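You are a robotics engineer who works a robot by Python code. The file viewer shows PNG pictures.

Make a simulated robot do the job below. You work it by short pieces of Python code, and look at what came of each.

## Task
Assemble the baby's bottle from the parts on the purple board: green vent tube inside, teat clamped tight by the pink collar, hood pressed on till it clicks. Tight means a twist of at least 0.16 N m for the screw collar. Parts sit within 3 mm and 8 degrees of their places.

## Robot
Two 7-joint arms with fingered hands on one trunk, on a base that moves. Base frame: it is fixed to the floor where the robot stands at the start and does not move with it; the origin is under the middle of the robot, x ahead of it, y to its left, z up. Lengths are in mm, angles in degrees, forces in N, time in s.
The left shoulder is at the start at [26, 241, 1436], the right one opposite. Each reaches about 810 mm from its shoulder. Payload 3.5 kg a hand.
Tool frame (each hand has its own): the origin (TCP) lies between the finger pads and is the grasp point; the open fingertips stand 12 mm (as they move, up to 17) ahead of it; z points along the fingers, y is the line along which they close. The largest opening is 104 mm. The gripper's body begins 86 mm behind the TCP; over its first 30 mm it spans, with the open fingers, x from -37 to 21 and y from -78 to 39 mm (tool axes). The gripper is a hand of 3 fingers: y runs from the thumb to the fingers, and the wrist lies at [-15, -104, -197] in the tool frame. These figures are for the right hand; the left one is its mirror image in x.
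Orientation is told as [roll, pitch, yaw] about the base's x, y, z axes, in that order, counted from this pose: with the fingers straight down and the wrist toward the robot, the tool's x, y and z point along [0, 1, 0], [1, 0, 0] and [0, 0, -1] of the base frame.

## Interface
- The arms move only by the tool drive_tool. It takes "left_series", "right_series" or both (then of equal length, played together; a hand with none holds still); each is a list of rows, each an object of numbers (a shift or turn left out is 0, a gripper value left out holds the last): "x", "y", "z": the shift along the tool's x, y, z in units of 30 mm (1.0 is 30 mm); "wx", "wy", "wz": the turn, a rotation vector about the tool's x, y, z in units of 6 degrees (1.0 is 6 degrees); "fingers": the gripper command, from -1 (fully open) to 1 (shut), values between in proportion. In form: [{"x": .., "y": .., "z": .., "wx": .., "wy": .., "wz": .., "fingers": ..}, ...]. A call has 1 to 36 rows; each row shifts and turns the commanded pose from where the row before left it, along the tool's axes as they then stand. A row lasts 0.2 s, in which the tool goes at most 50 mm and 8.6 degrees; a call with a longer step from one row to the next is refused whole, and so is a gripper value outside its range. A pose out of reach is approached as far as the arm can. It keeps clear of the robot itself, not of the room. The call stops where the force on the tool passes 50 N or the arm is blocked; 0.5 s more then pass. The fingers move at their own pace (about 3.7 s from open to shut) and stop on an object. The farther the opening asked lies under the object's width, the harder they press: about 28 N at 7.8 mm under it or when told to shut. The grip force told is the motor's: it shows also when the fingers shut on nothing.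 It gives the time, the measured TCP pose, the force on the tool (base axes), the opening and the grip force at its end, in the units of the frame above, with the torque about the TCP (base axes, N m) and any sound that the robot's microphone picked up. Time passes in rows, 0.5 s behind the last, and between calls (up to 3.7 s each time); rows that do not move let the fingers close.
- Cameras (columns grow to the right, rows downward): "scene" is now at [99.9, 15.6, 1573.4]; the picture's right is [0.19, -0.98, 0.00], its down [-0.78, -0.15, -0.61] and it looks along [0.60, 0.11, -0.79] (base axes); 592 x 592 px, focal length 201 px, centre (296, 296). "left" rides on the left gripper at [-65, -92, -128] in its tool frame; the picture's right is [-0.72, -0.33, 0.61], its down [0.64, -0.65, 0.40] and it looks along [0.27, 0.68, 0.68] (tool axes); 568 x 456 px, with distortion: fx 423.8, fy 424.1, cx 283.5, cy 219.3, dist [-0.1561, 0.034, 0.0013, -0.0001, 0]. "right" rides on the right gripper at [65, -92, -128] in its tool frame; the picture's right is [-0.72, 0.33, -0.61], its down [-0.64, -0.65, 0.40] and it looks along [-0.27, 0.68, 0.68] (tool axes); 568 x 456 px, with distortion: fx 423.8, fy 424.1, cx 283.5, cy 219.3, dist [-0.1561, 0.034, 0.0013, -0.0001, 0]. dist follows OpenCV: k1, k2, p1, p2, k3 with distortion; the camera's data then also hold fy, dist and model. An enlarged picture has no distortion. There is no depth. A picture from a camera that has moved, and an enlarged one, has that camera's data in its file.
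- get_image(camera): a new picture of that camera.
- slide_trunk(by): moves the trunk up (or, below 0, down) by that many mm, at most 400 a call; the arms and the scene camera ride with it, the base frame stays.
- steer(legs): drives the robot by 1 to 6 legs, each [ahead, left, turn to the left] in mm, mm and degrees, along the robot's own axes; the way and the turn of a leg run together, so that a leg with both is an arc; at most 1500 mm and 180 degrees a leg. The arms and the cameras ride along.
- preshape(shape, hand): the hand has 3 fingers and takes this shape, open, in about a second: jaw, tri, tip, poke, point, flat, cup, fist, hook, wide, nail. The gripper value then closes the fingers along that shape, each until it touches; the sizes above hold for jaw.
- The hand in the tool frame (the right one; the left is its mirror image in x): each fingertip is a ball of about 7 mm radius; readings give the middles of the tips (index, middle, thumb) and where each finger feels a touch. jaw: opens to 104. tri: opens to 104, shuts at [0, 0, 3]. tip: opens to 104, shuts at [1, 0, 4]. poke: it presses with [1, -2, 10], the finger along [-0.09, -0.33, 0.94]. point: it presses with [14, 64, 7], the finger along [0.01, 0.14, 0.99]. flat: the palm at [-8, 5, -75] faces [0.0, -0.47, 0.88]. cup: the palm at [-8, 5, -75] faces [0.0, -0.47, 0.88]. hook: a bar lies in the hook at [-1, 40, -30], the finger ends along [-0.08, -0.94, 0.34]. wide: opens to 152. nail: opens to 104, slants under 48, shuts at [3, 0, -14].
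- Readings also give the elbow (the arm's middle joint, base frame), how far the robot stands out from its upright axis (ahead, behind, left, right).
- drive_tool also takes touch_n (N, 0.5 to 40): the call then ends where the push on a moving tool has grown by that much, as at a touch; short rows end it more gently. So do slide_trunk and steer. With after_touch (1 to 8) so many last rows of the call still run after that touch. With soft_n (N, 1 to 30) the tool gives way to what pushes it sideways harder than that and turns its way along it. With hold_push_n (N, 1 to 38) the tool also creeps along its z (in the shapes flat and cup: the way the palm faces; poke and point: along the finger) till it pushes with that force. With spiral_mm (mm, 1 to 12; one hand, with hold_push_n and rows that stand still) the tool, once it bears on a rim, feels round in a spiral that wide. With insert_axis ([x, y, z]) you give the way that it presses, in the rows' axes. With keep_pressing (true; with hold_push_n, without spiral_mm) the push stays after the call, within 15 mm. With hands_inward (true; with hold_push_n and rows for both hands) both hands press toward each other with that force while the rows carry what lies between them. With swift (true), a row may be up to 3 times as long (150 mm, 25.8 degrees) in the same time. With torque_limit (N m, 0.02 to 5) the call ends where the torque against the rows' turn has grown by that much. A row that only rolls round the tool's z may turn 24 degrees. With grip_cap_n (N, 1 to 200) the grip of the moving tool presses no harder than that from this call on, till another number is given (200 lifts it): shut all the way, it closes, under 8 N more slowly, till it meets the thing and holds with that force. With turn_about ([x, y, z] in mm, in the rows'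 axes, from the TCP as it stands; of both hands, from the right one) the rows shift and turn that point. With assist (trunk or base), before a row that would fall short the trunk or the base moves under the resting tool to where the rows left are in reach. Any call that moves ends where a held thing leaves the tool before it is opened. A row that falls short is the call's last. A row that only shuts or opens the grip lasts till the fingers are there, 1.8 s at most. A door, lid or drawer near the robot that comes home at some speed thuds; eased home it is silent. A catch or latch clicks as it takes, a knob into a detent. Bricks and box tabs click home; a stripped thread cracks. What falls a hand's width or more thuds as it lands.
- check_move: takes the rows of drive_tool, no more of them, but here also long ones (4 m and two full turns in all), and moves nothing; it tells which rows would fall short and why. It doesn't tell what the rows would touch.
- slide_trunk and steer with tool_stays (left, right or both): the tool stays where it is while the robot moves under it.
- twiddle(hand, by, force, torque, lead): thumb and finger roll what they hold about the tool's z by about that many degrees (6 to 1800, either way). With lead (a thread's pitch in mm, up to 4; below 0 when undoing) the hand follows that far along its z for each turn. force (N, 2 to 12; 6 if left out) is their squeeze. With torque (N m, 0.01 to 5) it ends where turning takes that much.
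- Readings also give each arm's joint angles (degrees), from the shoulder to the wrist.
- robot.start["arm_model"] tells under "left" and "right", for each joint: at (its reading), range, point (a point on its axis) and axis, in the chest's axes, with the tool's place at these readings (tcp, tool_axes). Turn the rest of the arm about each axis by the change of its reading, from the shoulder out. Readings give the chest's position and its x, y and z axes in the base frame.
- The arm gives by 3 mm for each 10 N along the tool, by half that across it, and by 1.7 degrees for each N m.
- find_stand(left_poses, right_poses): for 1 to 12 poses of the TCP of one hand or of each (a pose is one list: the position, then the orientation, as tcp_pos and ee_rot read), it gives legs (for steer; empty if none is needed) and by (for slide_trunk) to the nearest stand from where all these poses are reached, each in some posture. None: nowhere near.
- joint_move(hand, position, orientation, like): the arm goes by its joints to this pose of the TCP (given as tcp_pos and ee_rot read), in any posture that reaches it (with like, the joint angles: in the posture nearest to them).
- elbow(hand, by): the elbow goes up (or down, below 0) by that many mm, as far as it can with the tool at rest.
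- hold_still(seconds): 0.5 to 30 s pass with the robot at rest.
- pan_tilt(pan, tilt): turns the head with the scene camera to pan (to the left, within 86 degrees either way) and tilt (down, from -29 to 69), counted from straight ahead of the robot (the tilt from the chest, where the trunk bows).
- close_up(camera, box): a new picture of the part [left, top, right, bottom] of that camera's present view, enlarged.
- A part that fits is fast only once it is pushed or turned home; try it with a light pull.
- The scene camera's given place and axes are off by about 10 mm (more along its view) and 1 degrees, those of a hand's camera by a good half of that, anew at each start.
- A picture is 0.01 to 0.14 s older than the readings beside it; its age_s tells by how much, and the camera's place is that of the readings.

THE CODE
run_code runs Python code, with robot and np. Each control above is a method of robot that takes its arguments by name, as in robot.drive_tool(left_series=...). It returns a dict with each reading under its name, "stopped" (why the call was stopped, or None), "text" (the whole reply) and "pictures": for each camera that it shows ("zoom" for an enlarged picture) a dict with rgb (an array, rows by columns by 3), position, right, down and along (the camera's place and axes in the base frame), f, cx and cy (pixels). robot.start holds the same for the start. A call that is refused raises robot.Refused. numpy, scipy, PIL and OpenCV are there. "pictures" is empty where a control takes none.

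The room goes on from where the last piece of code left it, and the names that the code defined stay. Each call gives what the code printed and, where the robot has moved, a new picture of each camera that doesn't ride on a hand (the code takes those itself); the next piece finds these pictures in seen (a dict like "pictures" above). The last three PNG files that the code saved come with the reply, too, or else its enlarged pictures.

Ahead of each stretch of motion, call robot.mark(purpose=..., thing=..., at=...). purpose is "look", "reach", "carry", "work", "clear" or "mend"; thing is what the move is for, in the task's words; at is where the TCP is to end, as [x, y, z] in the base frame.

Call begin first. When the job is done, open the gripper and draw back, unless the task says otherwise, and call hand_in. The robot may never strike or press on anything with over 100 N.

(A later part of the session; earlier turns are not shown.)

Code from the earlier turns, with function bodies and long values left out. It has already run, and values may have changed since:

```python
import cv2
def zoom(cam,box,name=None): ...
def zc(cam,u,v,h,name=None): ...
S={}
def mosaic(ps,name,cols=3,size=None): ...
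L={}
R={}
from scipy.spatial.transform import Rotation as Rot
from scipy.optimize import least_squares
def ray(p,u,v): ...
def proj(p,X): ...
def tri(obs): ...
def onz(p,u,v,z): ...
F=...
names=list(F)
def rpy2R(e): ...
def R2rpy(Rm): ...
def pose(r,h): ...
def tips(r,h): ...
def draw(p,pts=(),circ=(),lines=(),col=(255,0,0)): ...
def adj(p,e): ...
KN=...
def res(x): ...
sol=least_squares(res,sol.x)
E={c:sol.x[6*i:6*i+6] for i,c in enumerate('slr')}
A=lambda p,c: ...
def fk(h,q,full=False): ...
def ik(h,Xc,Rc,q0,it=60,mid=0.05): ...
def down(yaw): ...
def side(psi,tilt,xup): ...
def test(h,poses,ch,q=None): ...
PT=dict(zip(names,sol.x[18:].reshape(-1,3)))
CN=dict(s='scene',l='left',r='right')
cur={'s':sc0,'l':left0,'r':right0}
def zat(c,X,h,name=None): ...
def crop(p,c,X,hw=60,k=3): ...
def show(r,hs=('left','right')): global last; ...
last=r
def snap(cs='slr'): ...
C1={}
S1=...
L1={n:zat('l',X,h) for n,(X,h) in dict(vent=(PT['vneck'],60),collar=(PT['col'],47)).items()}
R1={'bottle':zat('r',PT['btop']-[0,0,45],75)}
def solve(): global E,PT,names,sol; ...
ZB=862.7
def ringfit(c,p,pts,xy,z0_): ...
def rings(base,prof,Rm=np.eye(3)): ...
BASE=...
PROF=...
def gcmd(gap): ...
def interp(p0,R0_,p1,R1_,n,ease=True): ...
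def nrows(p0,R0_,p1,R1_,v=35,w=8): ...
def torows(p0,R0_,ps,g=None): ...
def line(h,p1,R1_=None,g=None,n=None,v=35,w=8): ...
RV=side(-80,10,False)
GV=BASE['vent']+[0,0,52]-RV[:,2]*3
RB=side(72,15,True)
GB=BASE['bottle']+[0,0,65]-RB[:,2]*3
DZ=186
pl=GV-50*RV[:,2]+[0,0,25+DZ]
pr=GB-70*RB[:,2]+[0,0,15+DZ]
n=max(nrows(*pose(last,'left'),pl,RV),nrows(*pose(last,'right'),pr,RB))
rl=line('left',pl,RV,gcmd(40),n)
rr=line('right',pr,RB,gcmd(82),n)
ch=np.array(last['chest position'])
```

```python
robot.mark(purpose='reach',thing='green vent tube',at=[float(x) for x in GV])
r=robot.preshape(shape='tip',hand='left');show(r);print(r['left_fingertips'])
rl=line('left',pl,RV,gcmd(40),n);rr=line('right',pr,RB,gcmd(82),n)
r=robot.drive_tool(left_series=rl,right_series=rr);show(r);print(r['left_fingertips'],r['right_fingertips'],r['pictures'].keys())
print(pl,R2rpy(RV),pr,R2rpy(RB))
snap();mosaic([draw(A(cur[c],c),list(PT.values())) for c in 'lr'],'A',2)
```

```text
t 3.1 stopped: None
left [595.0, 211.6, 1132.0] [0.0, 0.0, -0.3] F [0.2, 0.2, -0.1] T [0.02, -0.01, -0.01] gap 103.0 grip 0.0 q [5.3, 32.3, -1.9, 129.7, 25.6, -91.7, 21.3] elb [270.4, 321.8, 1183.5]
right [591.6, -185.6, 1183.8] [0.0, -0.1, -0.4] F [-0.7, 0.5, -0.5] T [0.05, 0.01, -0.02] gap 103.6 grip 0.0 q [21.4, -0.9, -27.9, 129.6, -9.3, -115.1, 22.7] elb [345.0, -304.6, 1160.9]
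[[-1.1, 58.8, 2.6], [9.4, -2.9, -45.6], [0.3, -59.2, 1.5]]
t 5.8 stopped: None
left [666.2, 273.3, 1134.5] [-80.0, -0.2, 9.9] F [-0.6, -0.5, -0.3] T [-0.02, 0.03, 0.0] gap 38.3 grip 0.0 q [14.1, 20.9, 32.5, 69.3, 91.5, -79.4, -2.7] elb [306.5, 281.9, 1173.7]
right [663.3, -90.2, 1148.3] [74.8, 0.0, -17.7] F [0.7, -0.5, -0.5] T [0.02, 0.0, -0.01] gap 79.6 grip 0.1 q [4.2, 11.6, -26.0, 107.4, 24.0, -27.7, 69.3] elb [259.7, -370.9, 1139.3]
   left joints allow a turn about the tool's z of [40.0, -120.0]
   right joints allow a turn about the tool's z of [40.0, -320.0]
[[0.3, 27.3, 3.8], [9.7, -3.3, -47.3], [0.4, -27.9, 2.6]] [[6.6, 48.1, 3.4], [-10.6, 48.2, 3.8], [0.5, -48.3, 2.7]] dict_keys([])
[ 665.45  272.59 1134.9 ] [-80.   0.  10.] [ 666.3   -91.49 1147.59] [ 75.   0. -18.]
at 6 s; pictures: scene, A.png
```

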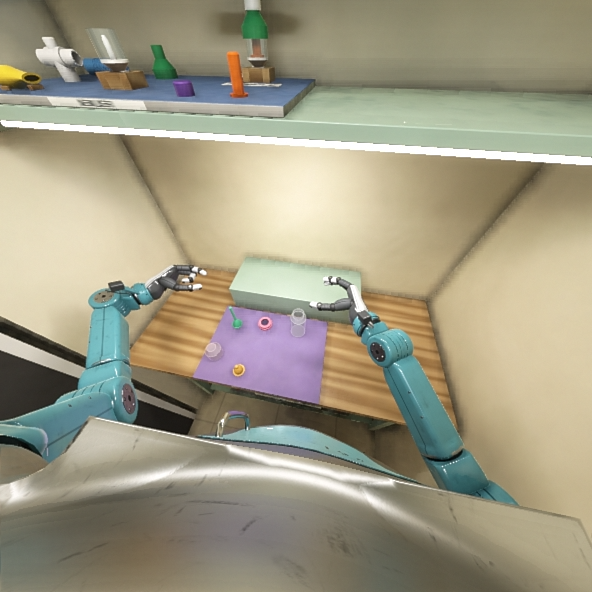

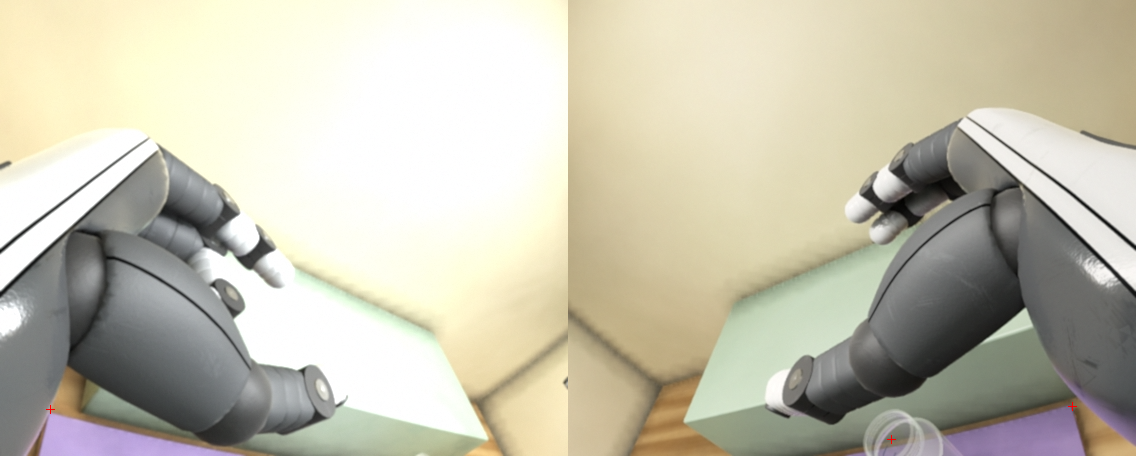

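```python
r=robot.slide_trunk(by=-DZ);show(r);print(r['chest position'],r['chest axes'],r['stands out'])
snap()
def allrings(): return sum([rings(BASE[n],PROF[n]) for n in BASE],[])
mosaic([draw(A(cur[c],c),lines=rings(BASE[n],PROF[n])) for c,n in(('l','vent'),('r','bottle'))],'A',2)
L2=zat('l',PT['vneck']+[0,0,15],170);R2=zat('r',PT['btop']-[0,0,20],90)
S2=zat('s',np.array([650,120,900]),110)
mosaic([draw(A(L2,'l'),lines=allrings()),draw(A(R2,'r'),lines=allrings()),draw(A(S2,'s'),list(PT.values()))],'B',3)
```

```text
t 8.6 stopped: None
left [666.5, 272.9, 948.3] [-79.7, 0.3, 10.0] F [-0.1, -0.1, -0.4] T [-0.01, 0.01, -0.02] gap 38.3 grip 0.0 q [11.4, 22.1, 32.1, 76.7, 95.8, -77.6, -0.1] elb [303.4, 286.0, 980.2]
right [664.8, -90.9, 962.7] [75.1, 0.2, -17.8] F [-0.6, -0.8, 0.1] T [-0.03, 0.02, 0.03] gap 79.6 grip 0.1 q [0.8, 5.3, -19.9, 113.1, 28.9, -31.8, 56.3] elb [247.8, -341.8, 945.4]
[227.5, -82.6, 1250.5] [[0.9955, -0.0057, -0.0946], [0.0057, 1.0, 0.0], [0.0946, -0.0006, 0.9955]] [533.0, 240.0, 588.0, 317.0]
at 9 s; pictures: scene, A.png, B.png
```

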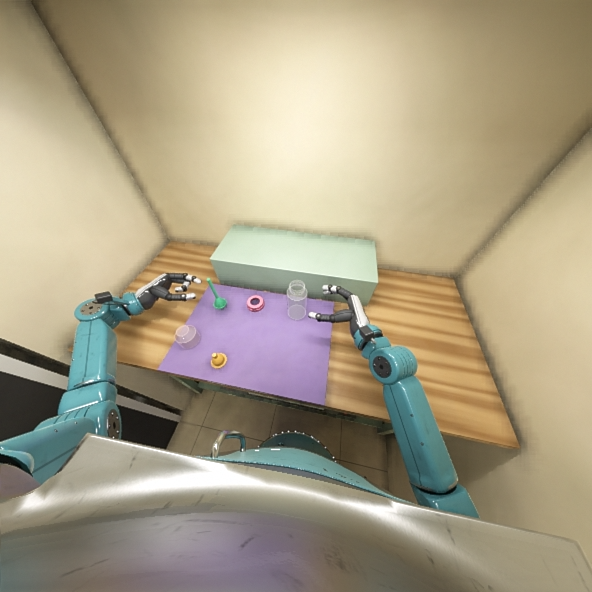

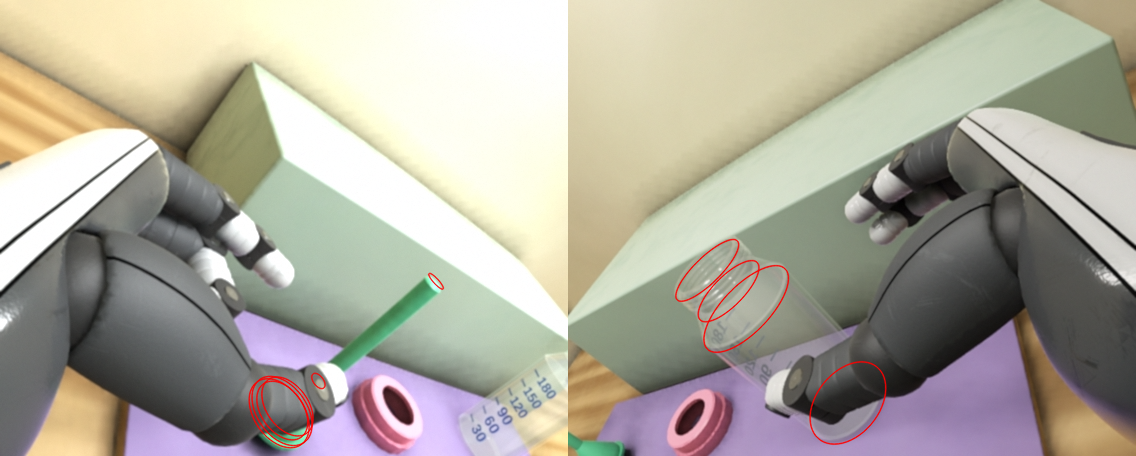

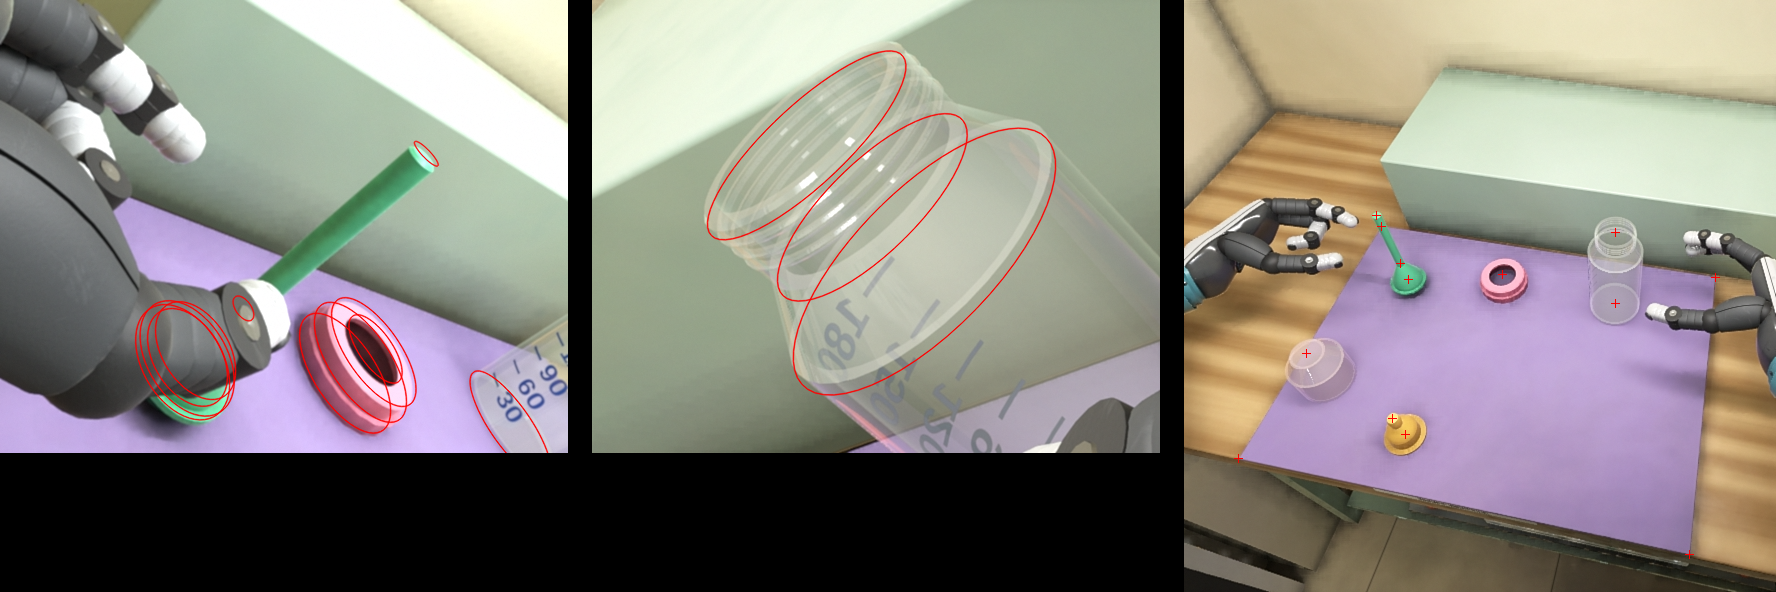

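```python
def view(c,X,mm,size=300):
    p=cur[c];d=(X-p['position'])@p['along'];h=max(p['f']*mm/d*1.45,25 if c=='s' else 40)
    z=zat(c,X,h);q=A(z,c);u=proj(q,X)[0];k=size/2/(z['f']*mm/d)
    M=np.array([[k,0,size/2-k*u[0]],[0,k,size/2-k*u[1]]],float)
    o=dict(z);o['rgb']=cv2.warpAffine(z['rgb'],M,(size,size),flags=cv2.INTER_CUBIC)
    o['f']=z['f']*k;o['cx']=k*z['cx']+M[0,2];o['cy']=k*z['cy']+M[1,2]
    return o
TL,TR=tips(last,'left'),tips(last,'right')
lst=[('l','vtip',PT['vtip'],10),('l','col',PT['col'],22),('r','btop',PT['btop'],27),('r','col',PT['col'],24),
('s','vtip',PT['vtip'],12),('s','col',PT['col'],22),('s','teat',PT['teat'],12),('s','btop',PT['btop'],25),
('s','li',TL[0],20),('s','lt',TL[2],20),('s','ri',TR[0],20),('s','rt',TR[2],20),
('l','li',TL[0],15),('r','ri',TR[0],15),('s','hood',PT['hood'],24),('s','nr',PT['nr'],12)]
C2={(c,n):view(c,X,mm) for c,n,X,mm in lst}
mosaic([draw(A(C2[c,n],c),[X]) for c,n,X,mm in lst],'A',4)
```

```text
at 9 s; pictures: A.png
```

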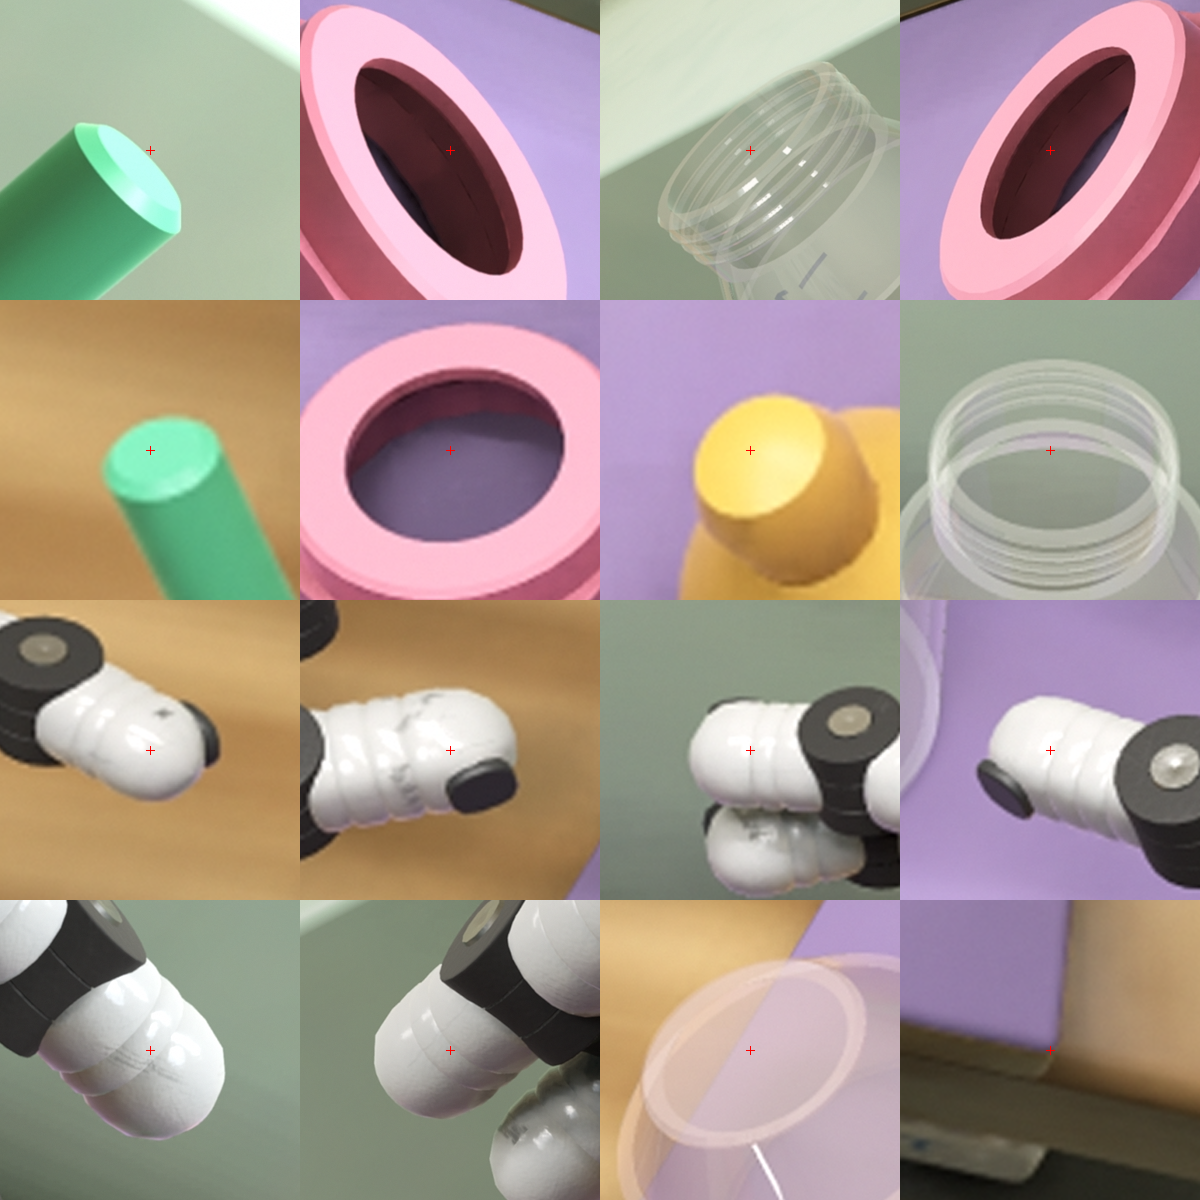

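```python
for c,n,u,v in[('l','vtip',139,164),('l','col',139,166),('r','btop',148,143),('r','col',158,143),('s','vtip',162,155),('s','col',155,154),('s','teat',160,156),('s','btop',154,152),('s','hood',155,153),('s','nr',158,154)]:
    F[n].append((c,C2[c,n],u,v))
KN+=[('s',C2['s','li'],153,147,TL[0],1),('s',C2['s','lt'],155,150,TL[2],1.2),('s',C2['s','ri'],143,152,TR[0],1),('s',C2['s','rt'],148,156,TR[2],1.2),('l',C2['l','li'],152,163,TL[0],.8),('r',C2['r','ri'],147,145,TR[0],.8)]
solve()
ZB=np.mean([PT[k][2] for k in('fl','nl','fr','nr')])
BASE={n:np.array([*PT[k][:2],ZB]) for n,k in dict(vent='vtip',collar='col',teat='teat',hood='hood',bottle='btop').items()}
GV=BASE['vent']+[0,0,53]-RV[:,2]*3;GB=BASE['bottle']+[0,0,65]-RB[:,2]*1
rl=line('left',GV,RV,gcmd(24),6);rr=line('right',GB,RB,None,6)
for k in range(3):rl[k].pop('fingers')
print(robot.check_move(left_series=rl,right_series=rr)['text'])
robot.mark(purpose='reach',thing='green vent tube and bottle',at=[float(x) for x in GV])
r=robot.drive_tool(left_series=rl,right_series=rr);show(r);print(GV,GB,r['left_fingertips'],r['right_fingertips'])
snap()
mosaic([draw(A(view(c,X,mm,500),c),[X]) for c,X,mm in[('l',GV,50),('s',GV,50),('r',GB,70),('s',GB,70)]],'A',2)
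```

```text
32.409400564626864
[[ 9.24 -8.31 -3.2   0.66  1.12  0.99]
 [-1.36 -6.47  6.33 -0.03 -0.29 -0.65]
 [ 3.88  3.22 -8.62 -0.28 -0.29  0.23]]
fl [760.81 296.24 862.64] [0.87 0.62 0.8 ] ['s0.2', 'l0.7', 's0.4', 'l0.7']
nl [453.17 306.33 862.62] [0.73 0.64 0.99] ['s0.6', 'l0.5', 's0.1']
fr [ 746.86 -141.35  862.48] [0.88 0.48 0.98] ['s0.3', 'r0.1', 's0.2', 'r0.6']
nr [ 438.28 -130.44  862.64] [0.64 0.5  1.  ] ['s0.0', 'r0.2', 's0.1', 's0.0']
vtip [675.   220.61 986.84] [0.6  0.4  0.54] ['s0.3', 'l0.4', 's0.2', 'l0.7', 'l0.2', 's0.1']
vneck [675.02 220.42 906.22] [0.71 0.51 1.02] ['s0.1', 'l0.3', 'r0.6']
vfl [674.98 220.5  875.56] [0.65 0.46 0.99] ['s0.5', 'l0.4', 'r0.7', 's0.2', 'l0.4']
col [695.88 110.38 880.79] [0.58 0.43 0.47] ['s0.3', 'l0.4', 'r0.4', 's0.1', 'l0.1', 'l1.1', 'r0.3', 's0.1']
teat [500.49 156.17 905.13] [0.66 0.47 0.96] ['s0.2', 'l0.6', 's0.2', 's0.2']
teatb [500.44 156.1  864.82] [0.66 0.48 0.88] ['s0.2', 'l0.5', 's0.3']
hood [546.6  261.46 914.96] [0.83 0.61 1.18] ['s0.3', 'l0.2', 's0.1', 's0.2']
btop [687.47 -25.35 990.42] [0.69 0.37 0.65] ['s0.5', 'r0.9', 's0.2', 'r0.5', 'r0.4', 's0.1']
bbot [687.49 -25.48 863.76] [0.72 0.44 0.9 ] ['s0.8', 'r0.3', 's0.2']
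every row is in reach
left fingertips at the last pose, as now bent (base frame): [[701.0, 224.0, 916.0], [661.0, 270.0, 915.0], [646.0, 215.0, 915.0]]
right fingertips at the last pose, as now bent (base frame): [[734.0, -36.0, 932.0], [732.0, -41.0, 916.0], [642.0, -9.0, 926.0]]
t 10.3 stopped: None
left [674.2, 223.7, 915.4] [-80.5, -0.2, 9.9] F [0.1, -1.0, -0.6] T [0.01, 0.01, 0.0] gap 23.2 grip 0.1 q [10.8, 15.7, 29.0, 77.1, 93.2, -73.4, -4.2] elb [301.4, 256.4, 965.2]
right [686.6, -27.1, 928.2] [74.7, -0.2, -18.1] F [0.2, 0.0, 0.0] T [-0.02, 0.0, 0.04] gap 79.6 grip 0.1 q [6.0, -2.3, -25.9, 98.0, 19.6, -23.3, 58.9] elb [275.6, -296.7, 949.7]
   left joints allow a turn about the tool's z of [50.0, -140.0]
   right joints allow a turn about the tool's z of [0.0, -310.0]
[674.48 223.52 916.12] [687.17 -26.27 927.85] [[-1.8, 14.5, 3.3], [9.5, -4.6, -47.5], [-0.1, -17.8, 2.0]] [[6.6, 48.1, 3.4], [-10.6, 48.2, 3.8], [0.5, -48.3, 2.7]]
at 10 s; pictures: scene, A.png
```

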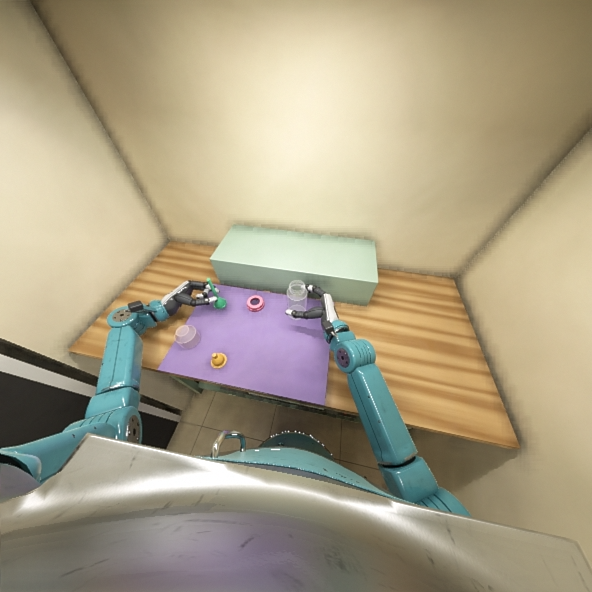

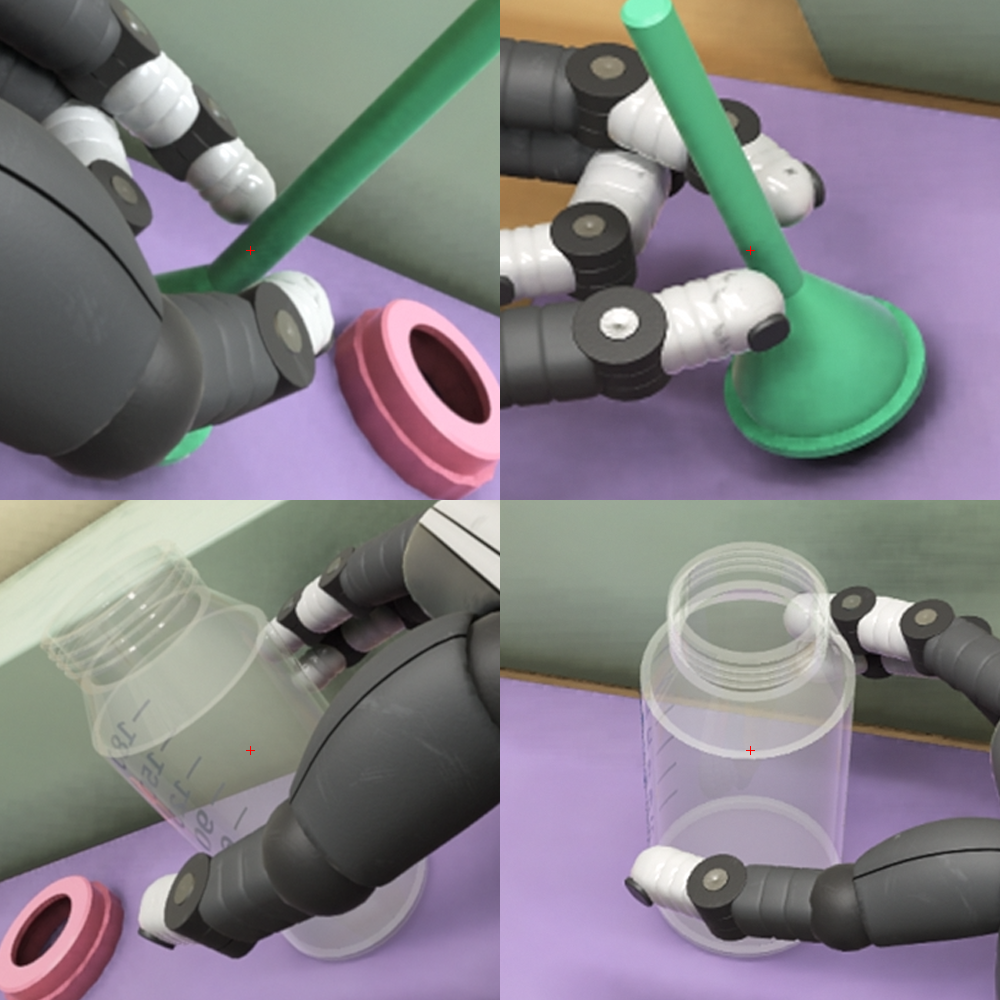

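```python
r=robot.drive_tool(left_series=[{'fingers':1}],right_series=[{'fingers':1}],grip_cap_n=16);show(r);print(r['left_fingertips'],r['right_fingertips'])
snap()
mosaic([draw(A(view(c,X,mm,500),c),lines=rings(BASE[n],PROF[n])) for c,X,mm,n in[('l',GV+[0,0,20],70,'vent'),('s',GV,60,'vent'),('r',GB,80,'bottle'),('s',GB,70,'bottle')]],'A',2)
```

```text
t 12.2 stopped: None
left [674.1, 223.9, 915.4] [-80.5, -0.2, 9.9] F [0.0, -0.6, 0.5] T [0.01, 0.02, -0.03] gap 6.4 grip 16.0 q [10.8, 15.7, 29.0, 77.1, 93.2, -73.4, -4.2] elb [301.4, 256.4, 965.2]
right [686.6, -27.3, 928.2] [74.7, -0.1, -18.1] F [-0.3, 0.1, 0.0] T [0.0, -0.06, -0.01] gap 51.2 grip 15.7 q [6.0, -2.3, -25.8, 98.1, 19.6, -23.4, 58.9] elb [275.6, -296.7, 949.7]
   left_mean force [-0.1, -0.11, -0.16]
   left_touch [[-1.0, 5.1, 2.8], None, [0.5, -4.2, 1.9]]
   right_mean force [0.02, 0.02, 0.09]
   right_touch [[4.6, 28.9, 3.9], [-10.7, 28.7, 4.0], [-0.5, -29.1, 1.9]]
   left joints allow a turn about the tool's z of [50.0, -140.0]
   right joints allow a turn about the tool's z of [0.0, -310.0]
[[-0.6, 8.6, 2.7], [8.5, -3.6, -54.2], [1.0, -9.0, 2.9]] [[6.0, 33.1, 4.8], [-11.7, 33.5, 3.1], [-0.7, -33.4, 3.1]]
Traceback (most recent call last):
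  File "code19", line 3, in <module>
    mosaic([draw(A(view(c,X,mm,500),c),lines=rings(BASE[n],PROF[n])) for c,X,mm,n in[('l',GV+[0,0,20],70,'vent'),('s',GV,60,'vent'),('r',GB,80,'bottle'),('s',GB,70,'bottle')]],'A',2)
                   ~~~~^^^^^^^^^^^^
  File "code17", line 3, in view
    z=zat(c,X,h);q=A(z,c);u=proj(q,X)[0];k=size/2/(z['f']*mm/d)
  File "code9", line 8, in zat
    return zoom(CN[c],[u0-h,v0-hv,u0+h,v0+hv],name)
  File "code2", line 3, in zoom
    r=robot.close_up(camera=cam,box=[float(b) for b in box])
Refused: -14.193382578509386 is not a number from 0 to 568
at 12 s; pictures: scene, 103_zoom.png, 104_zoom.png
```

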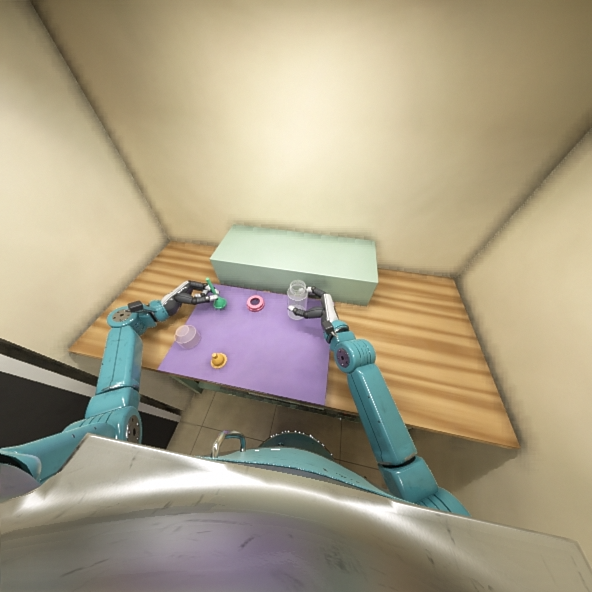

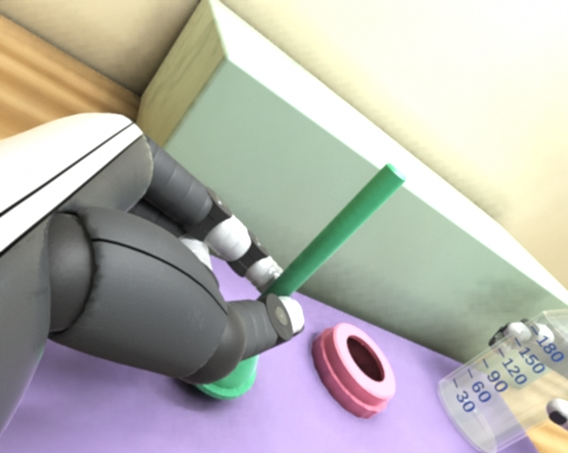

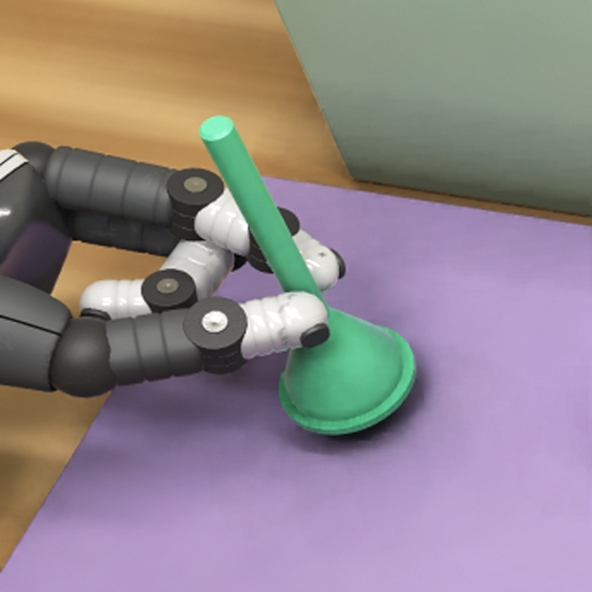

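```python
def zat(c,X,h,name=None):
    p=cur[c];u=proj(A(p,c),X)[0];H,W=p['rgb'].shape[:2]
    h=min(h,W/2);hv=h*H/W
    u0=np.clip(u[0],h,W-h);v0=np.clip(u[1],hv,H-hv)
    return zoom(CN[c],[max(0,u0-h),max(0,v0-hv),min(W,u0+h),min(H,v0+hv)],name)
def test(h,poses,q=None):
    q=last[h+'_joint angles'] if q is None else q
    ch=np.array(last['chest position']);Rc=np.array(last['chest axes']).T
    for n,X,Rm in poses:
        q,e,a,P=ik(h,Rc.T@(np.array(X)-ch),Rc.T@Rm,q,it=20,mid=0.01)
        print(f'{n:6s}',np.round(q),round(e,1),round(a,1),'tcp',np.round(X),'elbow',np.round(Rc@P[3]+ch),'wrist',np.round(Rc@P[5]+ch),'cam',np.round(X+Rm@[-65,-92,-128]))
mosaic([draw(A(view(c,X,mm,500),c),lines=rings(BASE[n],PROF[n])) for c,X,mm,n in[('l',GV+[0,0,20],70,'vent'),('s',GV,60,'vent'),('r',GB,80,'bottle'),('s',GB,70,'bottle')]],'A',2)
p0,Rs=pose(last,'left')
RF=side(-33,-9.5,True);PF=BASE['bottle']+[0,0,127.4+72+22]-3*RF[:,2]
rv=Rot.from_matrix(RF@Rs.T).as_rotvec();ang=np.linalg.norm(rv);ax=rv/ang
if (Rot.from_rotvec(rv/2).as_matrix()@Rs)[2,1]<0: ax=-ax;ang=2*np.pi-ang
print(ax,np.degrees(ang))
def bez(P,t):
    P=[np.array(p,float) for p in P]
    while len(P)>1:P=[a+(b-a)*t for a,b in zip(P[:-1],P[1:])]
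    return P[0]
ps=[(p0+[0,0,z],Rs) for z in(6,18,38,60)]
N=24;w=np.ones(N);w[0]=w[-1]=.5;s=np.cumsum(w)/w.sum()
for k,t in enumerate(s):
    ps.append((bez([p0+[0,0,60],p0+[0,0,190],PF+[0,90,10],PF],(k+1)/N),Rot.from_rotvec(ax*ang*t).as_matrix()@Rs))
rows=torows(p0,Rs,ps)
chk=torows(p0,Rs,ps+[(PF-[0,0,z],RF) for z in(25,50,78)])
print(robot.check_move(left_series=chk)['text'])
test('left',[(str(i),p,Rm) for i,(p,Rm) in enumerate(ps+[(PF-[0,0,78],RF)])])
```

```text
[ 0.55 -0.83  0.  ] 179.81665766465332
every row is in reach
left fingertips at the last pose, as now bent (base frame): [[682.0, -34.0, 1005.0], [640.0, 7.0, 1005.0], [692.0, -19.0, 1006.0]]
0      [ 10.  17.  28.  78.  94. -73.  -3.] 0.0 0.0 tcp [674. 224. 921.] elbow [299. 257. 966.] wrist [537. 400. 939.] cam [ 563.  322. 1006.]
1      [  9.  18.  27.  80.  95. -72.  -1.] 0.0 0.0 tcp [674. 224. 933.] elbow [295. 262. 968.] wrist [537. 400. 951.] cam [ 563.  322. 1018.]
2      [  9.  19.  26.  85.  96. -70.   3.] 0.0 0.0 tcp [674. 224. 953.] elbow [290. 268. 970.] wrist [537. 400. 971.] cam [ 563.  322. 1038.]
3      [  8.  21.  26.  89.  96. -69.   8.] 0.0 0.0 tcp [674. 224. 975.] elbow [287. 277. 972.] wrist [537. 400. 993.] cam [ 563.  322. 1060.]
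4      [  7.  22.  25.  92.  97. -68.   7.] 0.0 0.0 tcp [674. 223. 991.] elbow [285. 281. 974.] wrist [ 536.  399. 1007.] cam [ 559.  318. 1073.]
5      [  7.  22.  26.  94.  98. -66.   1.] 0.0 0.0 tcp [ 674.  221. 1005.] elbow [283. 281. 974.] wrist [ 535.  395. 1019.] cam [ 550.  310. 1080.]
6      [  7.  22.  26.  97.  99. -65.  -5.] 0.0 0.0 tcp [ 675.  217. 1018.] elbow [282. 281. 974.] wrist [ 534.  390. 1028.] cam [ 542.  300. 1085.]
7      [  7.  21.  26.  99.  99. -63. -11.] 0.0 0.0 tcp [ 675.  212. 1029.] elbow [282. 279. 973.] wrist [ 533.  385. 1037.] cam [ 535.  291. 1087.]
8      [  7.  21.  25. 101. 100. -62. -18.] 0.0 0.0 tcp [ 675.  205. 1039.] elbow [282. 277. 972.] wrist [ 533.  378. 1044.] cam [ 530.  280. 1087.]
9      [  7.  20.  25. 103. 101. -61. -24.] 0.0 0.0 tcp [ 676.  198. 1049.] elbow [282. 273. 971.] wrist [ 533.  370. 1050.] cam [ 525.  269. 1084.]
10     [  7.  20.  24. 105. 102. -60. -32.] 0.0 0.0 tcp [ 676.  189. 1057.] elbow [283. 270. 969.] wrist [ 533.  361. 1054.] cam [ 522.  259. 1080.]
11     [  7.  19.  24. 106. 103. -60. -39.] 0.0 0.0 tcp [ 677.  180. 1063.] elbow [284. 265. 967.] wrist [ 535.  352. 1058.] cam [ 521.  248. 1075.]
12     [  7.  18.  23. 108. 103. -59. -46.] 0.0 0.0 tcp [ 678.  169. 1069.] elbow [286. 260. 966.] wrist [ 536.  342. 1061.] cam [ 521.  237. 1068.]
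13     [  8.  17.  22. 109. 104. -59. -54.] 0.0 0.0 tcp [ 678.  158. 1074.] elbow [287. 255. 964.] wrist [ 538.  332. 1063.] cam [ 523.  226. 1060.]
14     [  8.  16.  20. 110. 104. -59. -62.] 0.0 0.0 tcp [ 679.  146. 1079.] elbow [289. 250. 963.] wrist [ 540.  321. 1064.] cam [ 526.  216. 1052.]
15     [  8.  15.  19. 111. 105. -59. -70.] 0.0 0.0 tcp [ 680.  134. 1082.] elbow [291. 245. 961.] wrist [ 542.  310. 1065.] cam [ 530.  206. 1044.]
16     [  9.  14.  17. 111. 105. -59. -78.] 0.0 0.0 tcp [ 680.  121. 1085.] elbow [293. 240. 960.] wrist [ 545.  298. 1065.] cam [ 536.  196. 1035.]
17     [  9.  13.  16. 112. 105. -59. -86.] 0.0 0.0 tcp [ 681.  108. 1087.] elbow [294. 235. 959.] wrist [ 548.  286. 1065.] cam [ 543.  187. 1027.]
18     [  9.  13.  14. 112. 105. -59. -94.] 0.0 0.0 tcp [ 682.   94. 1088.] elbow [296. 231. 958.] wrist [ 551.  275. 1065.] cam [ 551.  179. 1019.]
19     [  10.   12.   12.  112.  105.  -60. -102.] 0.0 0.0 tcp [ 682.   80. 1089.] elbow [299. 227. 958.] wrist [ 554.  263. 1065.] cam [ 559.  170. 1012.]
20     [  10.   12.   10.  112.  105.  -60. -110.] 0.0 0.0 tcp [ 683.   67. 1089.] elbow [301. 224. 957.] wrist [ 558.  251. 1065.] cam [ 569.  163. 1006.]
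21     [  10.   11.    8.  112.  104.  -60. -118.] 0.0 0.0 tcp [ 683.   53. 1089.] elbow [303. 221. 957.] wrist [ 561.  239. 1065.] cam [ 580.  155. 1001.]
22     [  11.   11.    5.  112.  103.  -60. -126.] 0.0 0.0 tcp [ 684.   39. 1089.] elbow [306. 220. 957.] wrist [ 564.  227. 1064.] cam [590. 148. 997.]
23     [  11.   11.    3.  112.  102.  -61. -133.] 0.0 0.0 tcp [ 684.   26. 1088.] elbow [309. 218. 958.] wrist [ 567.  215. 1064.] cam [601. 142. 995.]
24     [  12.   12.    1.  112.  101.  -60. -141.] 0.0 0.0 tcp [ 685.   13. 1087.] elbow [312. 218. 958.] wrist [ 570.  204. 1065.] cam [612. 136. 994.]
25     [  13.   12.   -2.  112.   99.  -60. -148.] 0.0 0.0 tcp [ 685.    0. 1086.] elbow [315. 218. 959.] wrist [ 573.  193. 1065.] cam [623. 130. 995.]
26     [  14.   12.   -4.  111.   98.  -60. -154.] 0.0 0.0 tcp [ 685.  -12. 1085.] elbow [319. 219. 960.] wrist [ 576.  182. 1066.] cam [633. 125. 997.]
27     [  14.   12.   -7.  111.   96.  -58. -158.] 0.0 0.0 tcp [ 685.  -24. 1084.] elbow [322. 219. 961.] wrist [ 577.  171. 1066.] cam [638. 116. 998.]
28     [  10.    2.    1.  100.   95.  -69. -172.] 1.3 1.9 tcp [ 685.  -24. 1006.] elbow [299. 170. 950.] wrist [577. 171. 988.] cam [638. 116. 920.]
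at 12 s; pictures: scene, A.png
```

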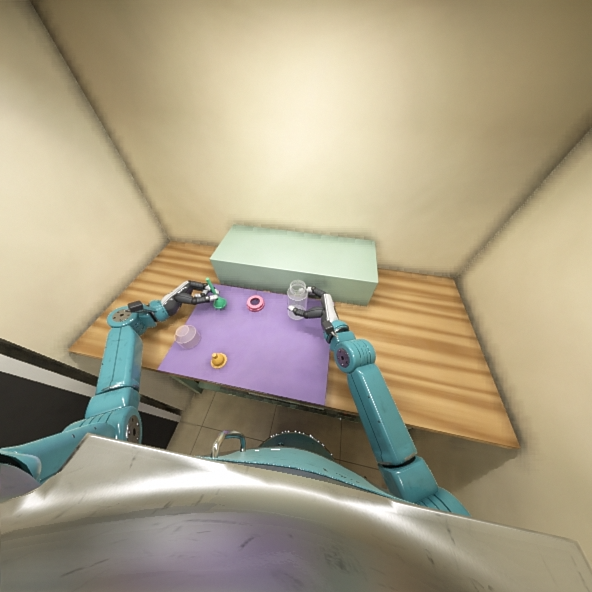

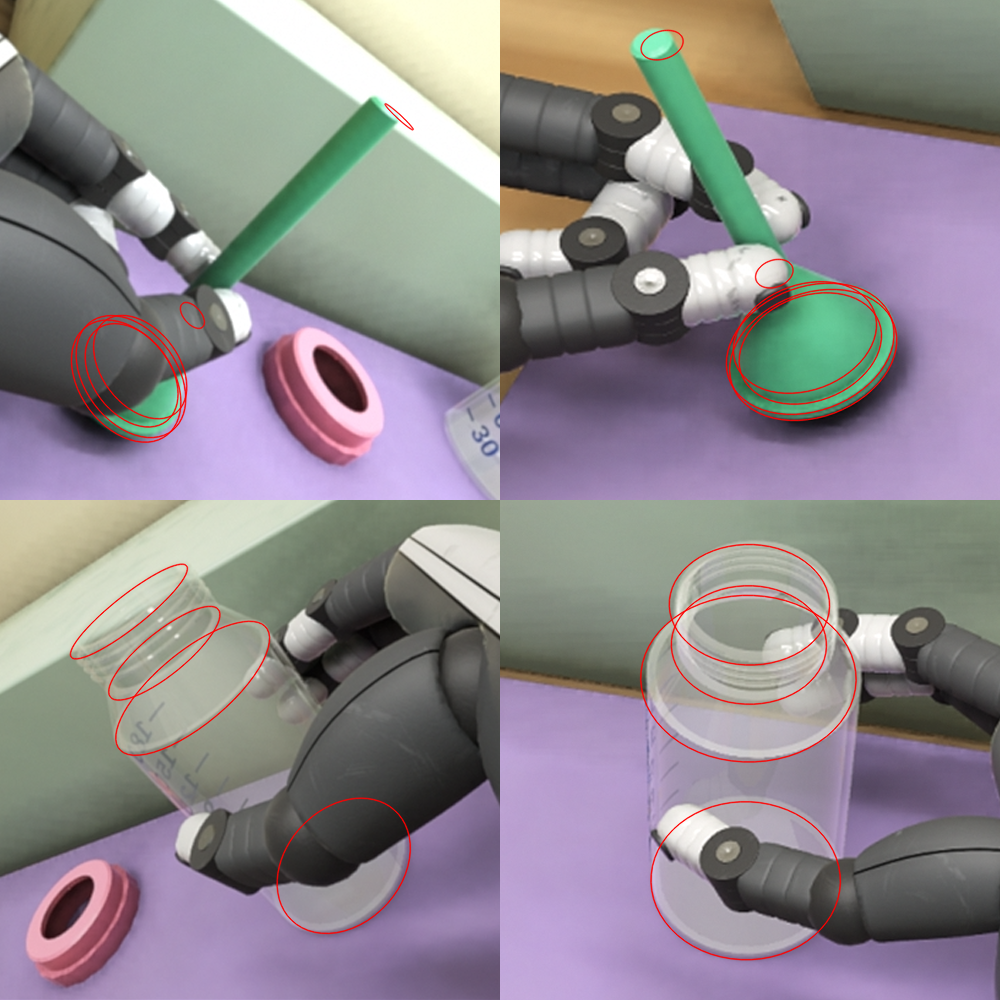

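```python
robot.mark(purpose='carry',thing='green vent tube',at=[float(x) for x in PF-[0,0,76]])
r=robot.drive_tool(left_series=rows);show(r);print(PF,R2rpy(RF),r['left_fingertips'],r['chest position'])
snap()
mosaic([cur['l'],cur['r']],'A',2)
V3={'l':view('l',PF-[0,0,15],80,560),'s':view('s',PF-[0,0,30],85,560),'r':view('r',PT['btop']+[0,0,10],50,560)}
mosaic([draw(A(p,c),[PF]) for c,p in V3.items()],'B',3)
```

```text
t 18.2 stopped: None
left [685.7, -26.5, 1082.5] [99.4, 0.2, -122.9] F [0.1, 1.0, -0.3] T [-0.02, 0.0, 0.0] gap 5.0 grip 15.7 q [14.1, 12.6, -7.3, 111.3, 96.0, -57.7, -157.7] elb [319.3, 219.3, 961.2]
right [686.7, -27.4, 927.9] [74.5, 0.0, -18.2] F [-0.6, 0.4, 0.3] T [0.0, 0.02, 0.0] gap 50.5 grip 15.8 q [6.0, -2.3, -25.8, 98.0, 19.6, -23.4, 58.9] elb [275.6, -296.7, 949.7]
   left_touch [[-0.7, 4.4, 3.0], None, [-0.5, -4.3, 2.3]]
   right_touch [[6.0, 29.0, 3.3], [-10.9, 29.0, 3.9], [0.4, -27.5, 2.0]]
   left joints allow a turn about the tool's z of [200.0, -60.0]
[ 684.99  -23.74 1083.5 ] [  99.5    0.  -123. ] [[-0.7, 8.8, 4.8], [10.0, -2.2, -58.7], [0.5, -8.5, 1.3]] [227.7, -82.5, 1250.5]
at 18 s; pictures: scene, A.png, B.png
```

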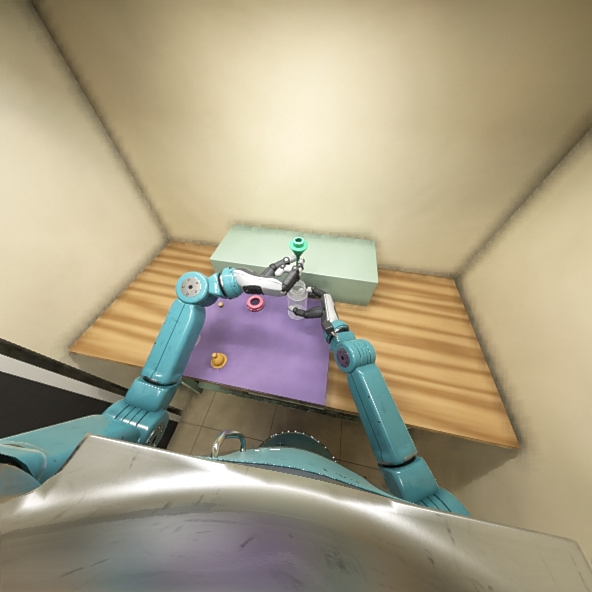

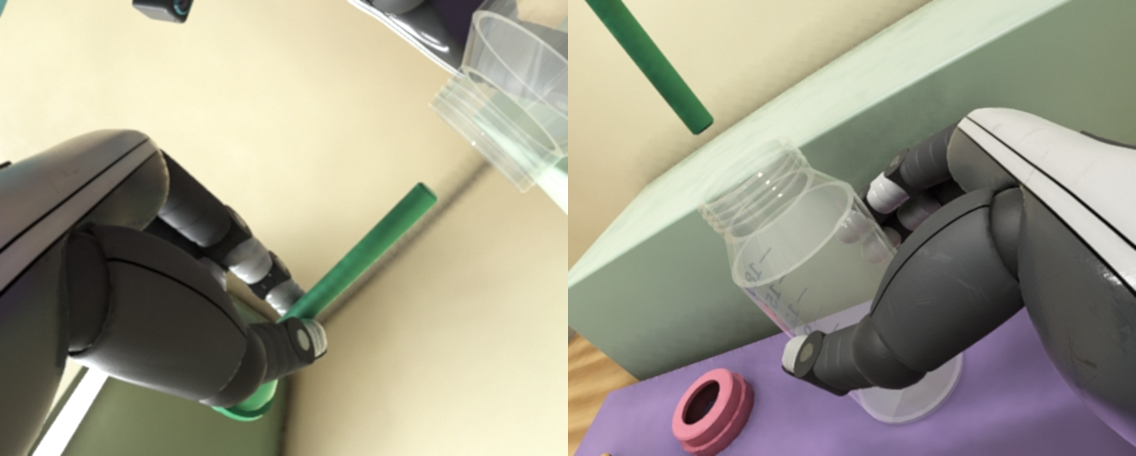

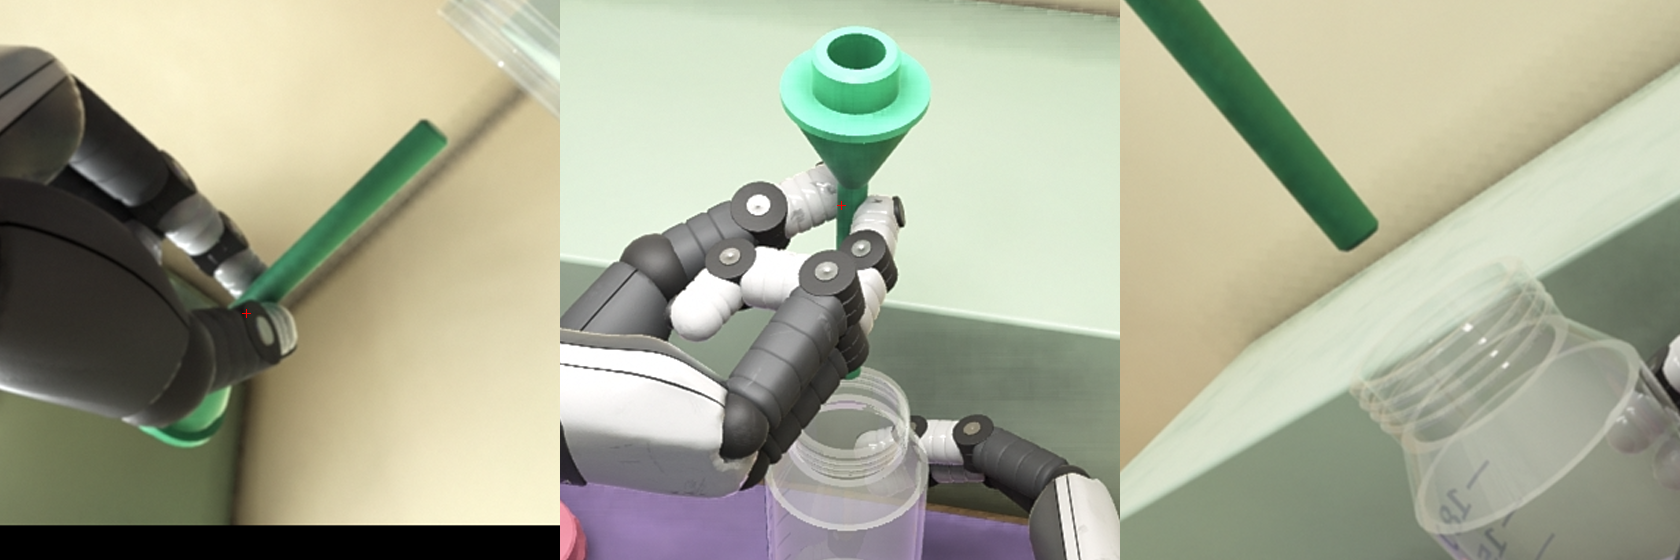

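```python
vt,e=tri([(A(V3['l'],'l'),435,130),(A(V3['r'],'r'),241,235)]);print('tube tip',vt,e)
o,d=ray(A(V3['s'],'s'),296,50)
for z in(1132,1135,1138):print(onz(A(V3['s'],'s'),296,50,z))
V4={'l':view('l',PT['btop'],32,500),'r':view('r',PT['btop'],32,500),'s':view('s',PT['btop']-[0,0,60],75,500)}
pg=view('s',BASE['vent'],25,500)
mosaic([draw(A(p,c),lines=rings(BASE['bottle'],PROF['bottle'])) for c,p in V4.items()]+[draw(A(pg,'s'),[BASE['vent']])],'A',2)
```

```text
tube tip [ 685.78  -26.16 1011.37] [0.3, 0.3]
[ 692.86  -26.35 1132.  ]
[ 688.77  -26.91 1135.  ]
[ 684.67  -27.47 1138.  ]
at 18 s; pictures: A.png
```

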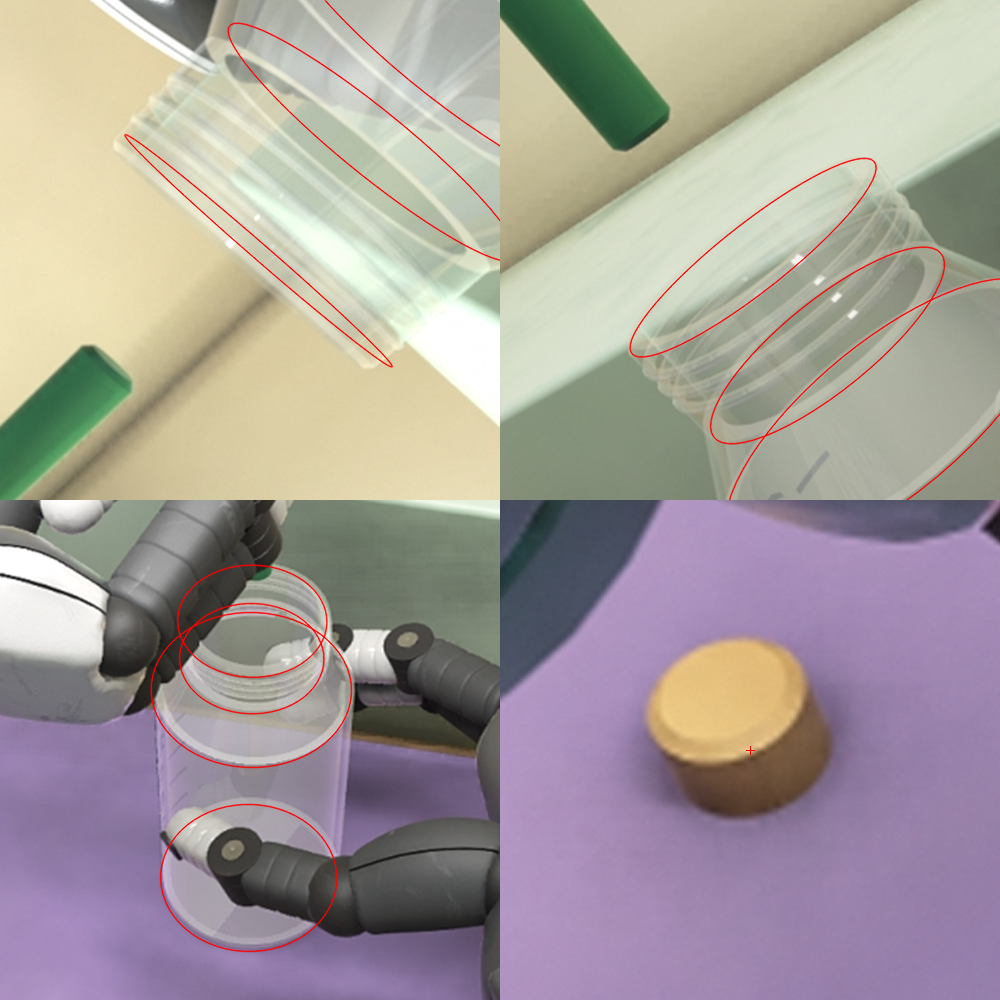

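```python
nk,e=tri([(A(V4['l'],'l'),244,256),(A(V4['r'],'r'),256,258),(A(V4['s'],'s'),258,119)]);print(nk,e)
p0,Rs=pose(last,'left')
tgt=np.array([nk[0],nk[1],1007.5])-Rs@[0,0,2.6];print(tgt)
r=robot.drive_tool(left_series=line('left',tgt,n=8),touch_n=3);show(r);print(r['left_fingertips'])
snap()
mosaic([view(c,nk+[0,0,15],60,560) for c in 'lrs'],'A',3)
```

```text
[687.36 -26.31 990.32] [1.1, 1.4, 0.8]
[ 685.21  -24.92 1007.08]
t 21.7 stopped: None
left [682.8, -24.1, 1008.5] [99.4, 0.1, -122.9] F [0.8, 0.2, -0.8] T [-0.03, -0.01, 0.02] gap 4.7 grip 16.0 q [10.0, -5.2, 7.3, 100.5, 88.6, -76.9, -172.7] elb [304.9, 135.9, 947.9]
right [686.6, -27.4, 928.0] [74.5, -0.1, -18.2] F [-0.1, -0.4, -0.3] T [-0.02, 0.02, -0.03] gap 50.3 grip 15.7 q [6.0, -2.3, -25.8, 98.1, 19.6, -23.4, 58.9] elb [277.3, -295.9, 944.0]
   left_touch [[-0.4, 5.4, 3.2], None, [-1.1, -3.2, 2.3]]
   right_touch [[5.7, 29.0, 3.9], [-10.9, 28.3, 4.0], [1.4, -27.9, 2.3]]
   left joints allow a turn about the tool's z of [0.0, -10.0]
[[-0.7, 8.8, 4.8], [10.0, -2.2, -58.7], [-1.9, -7.2, 3.3]]
at 22 s; pictures: scene, A.png
```

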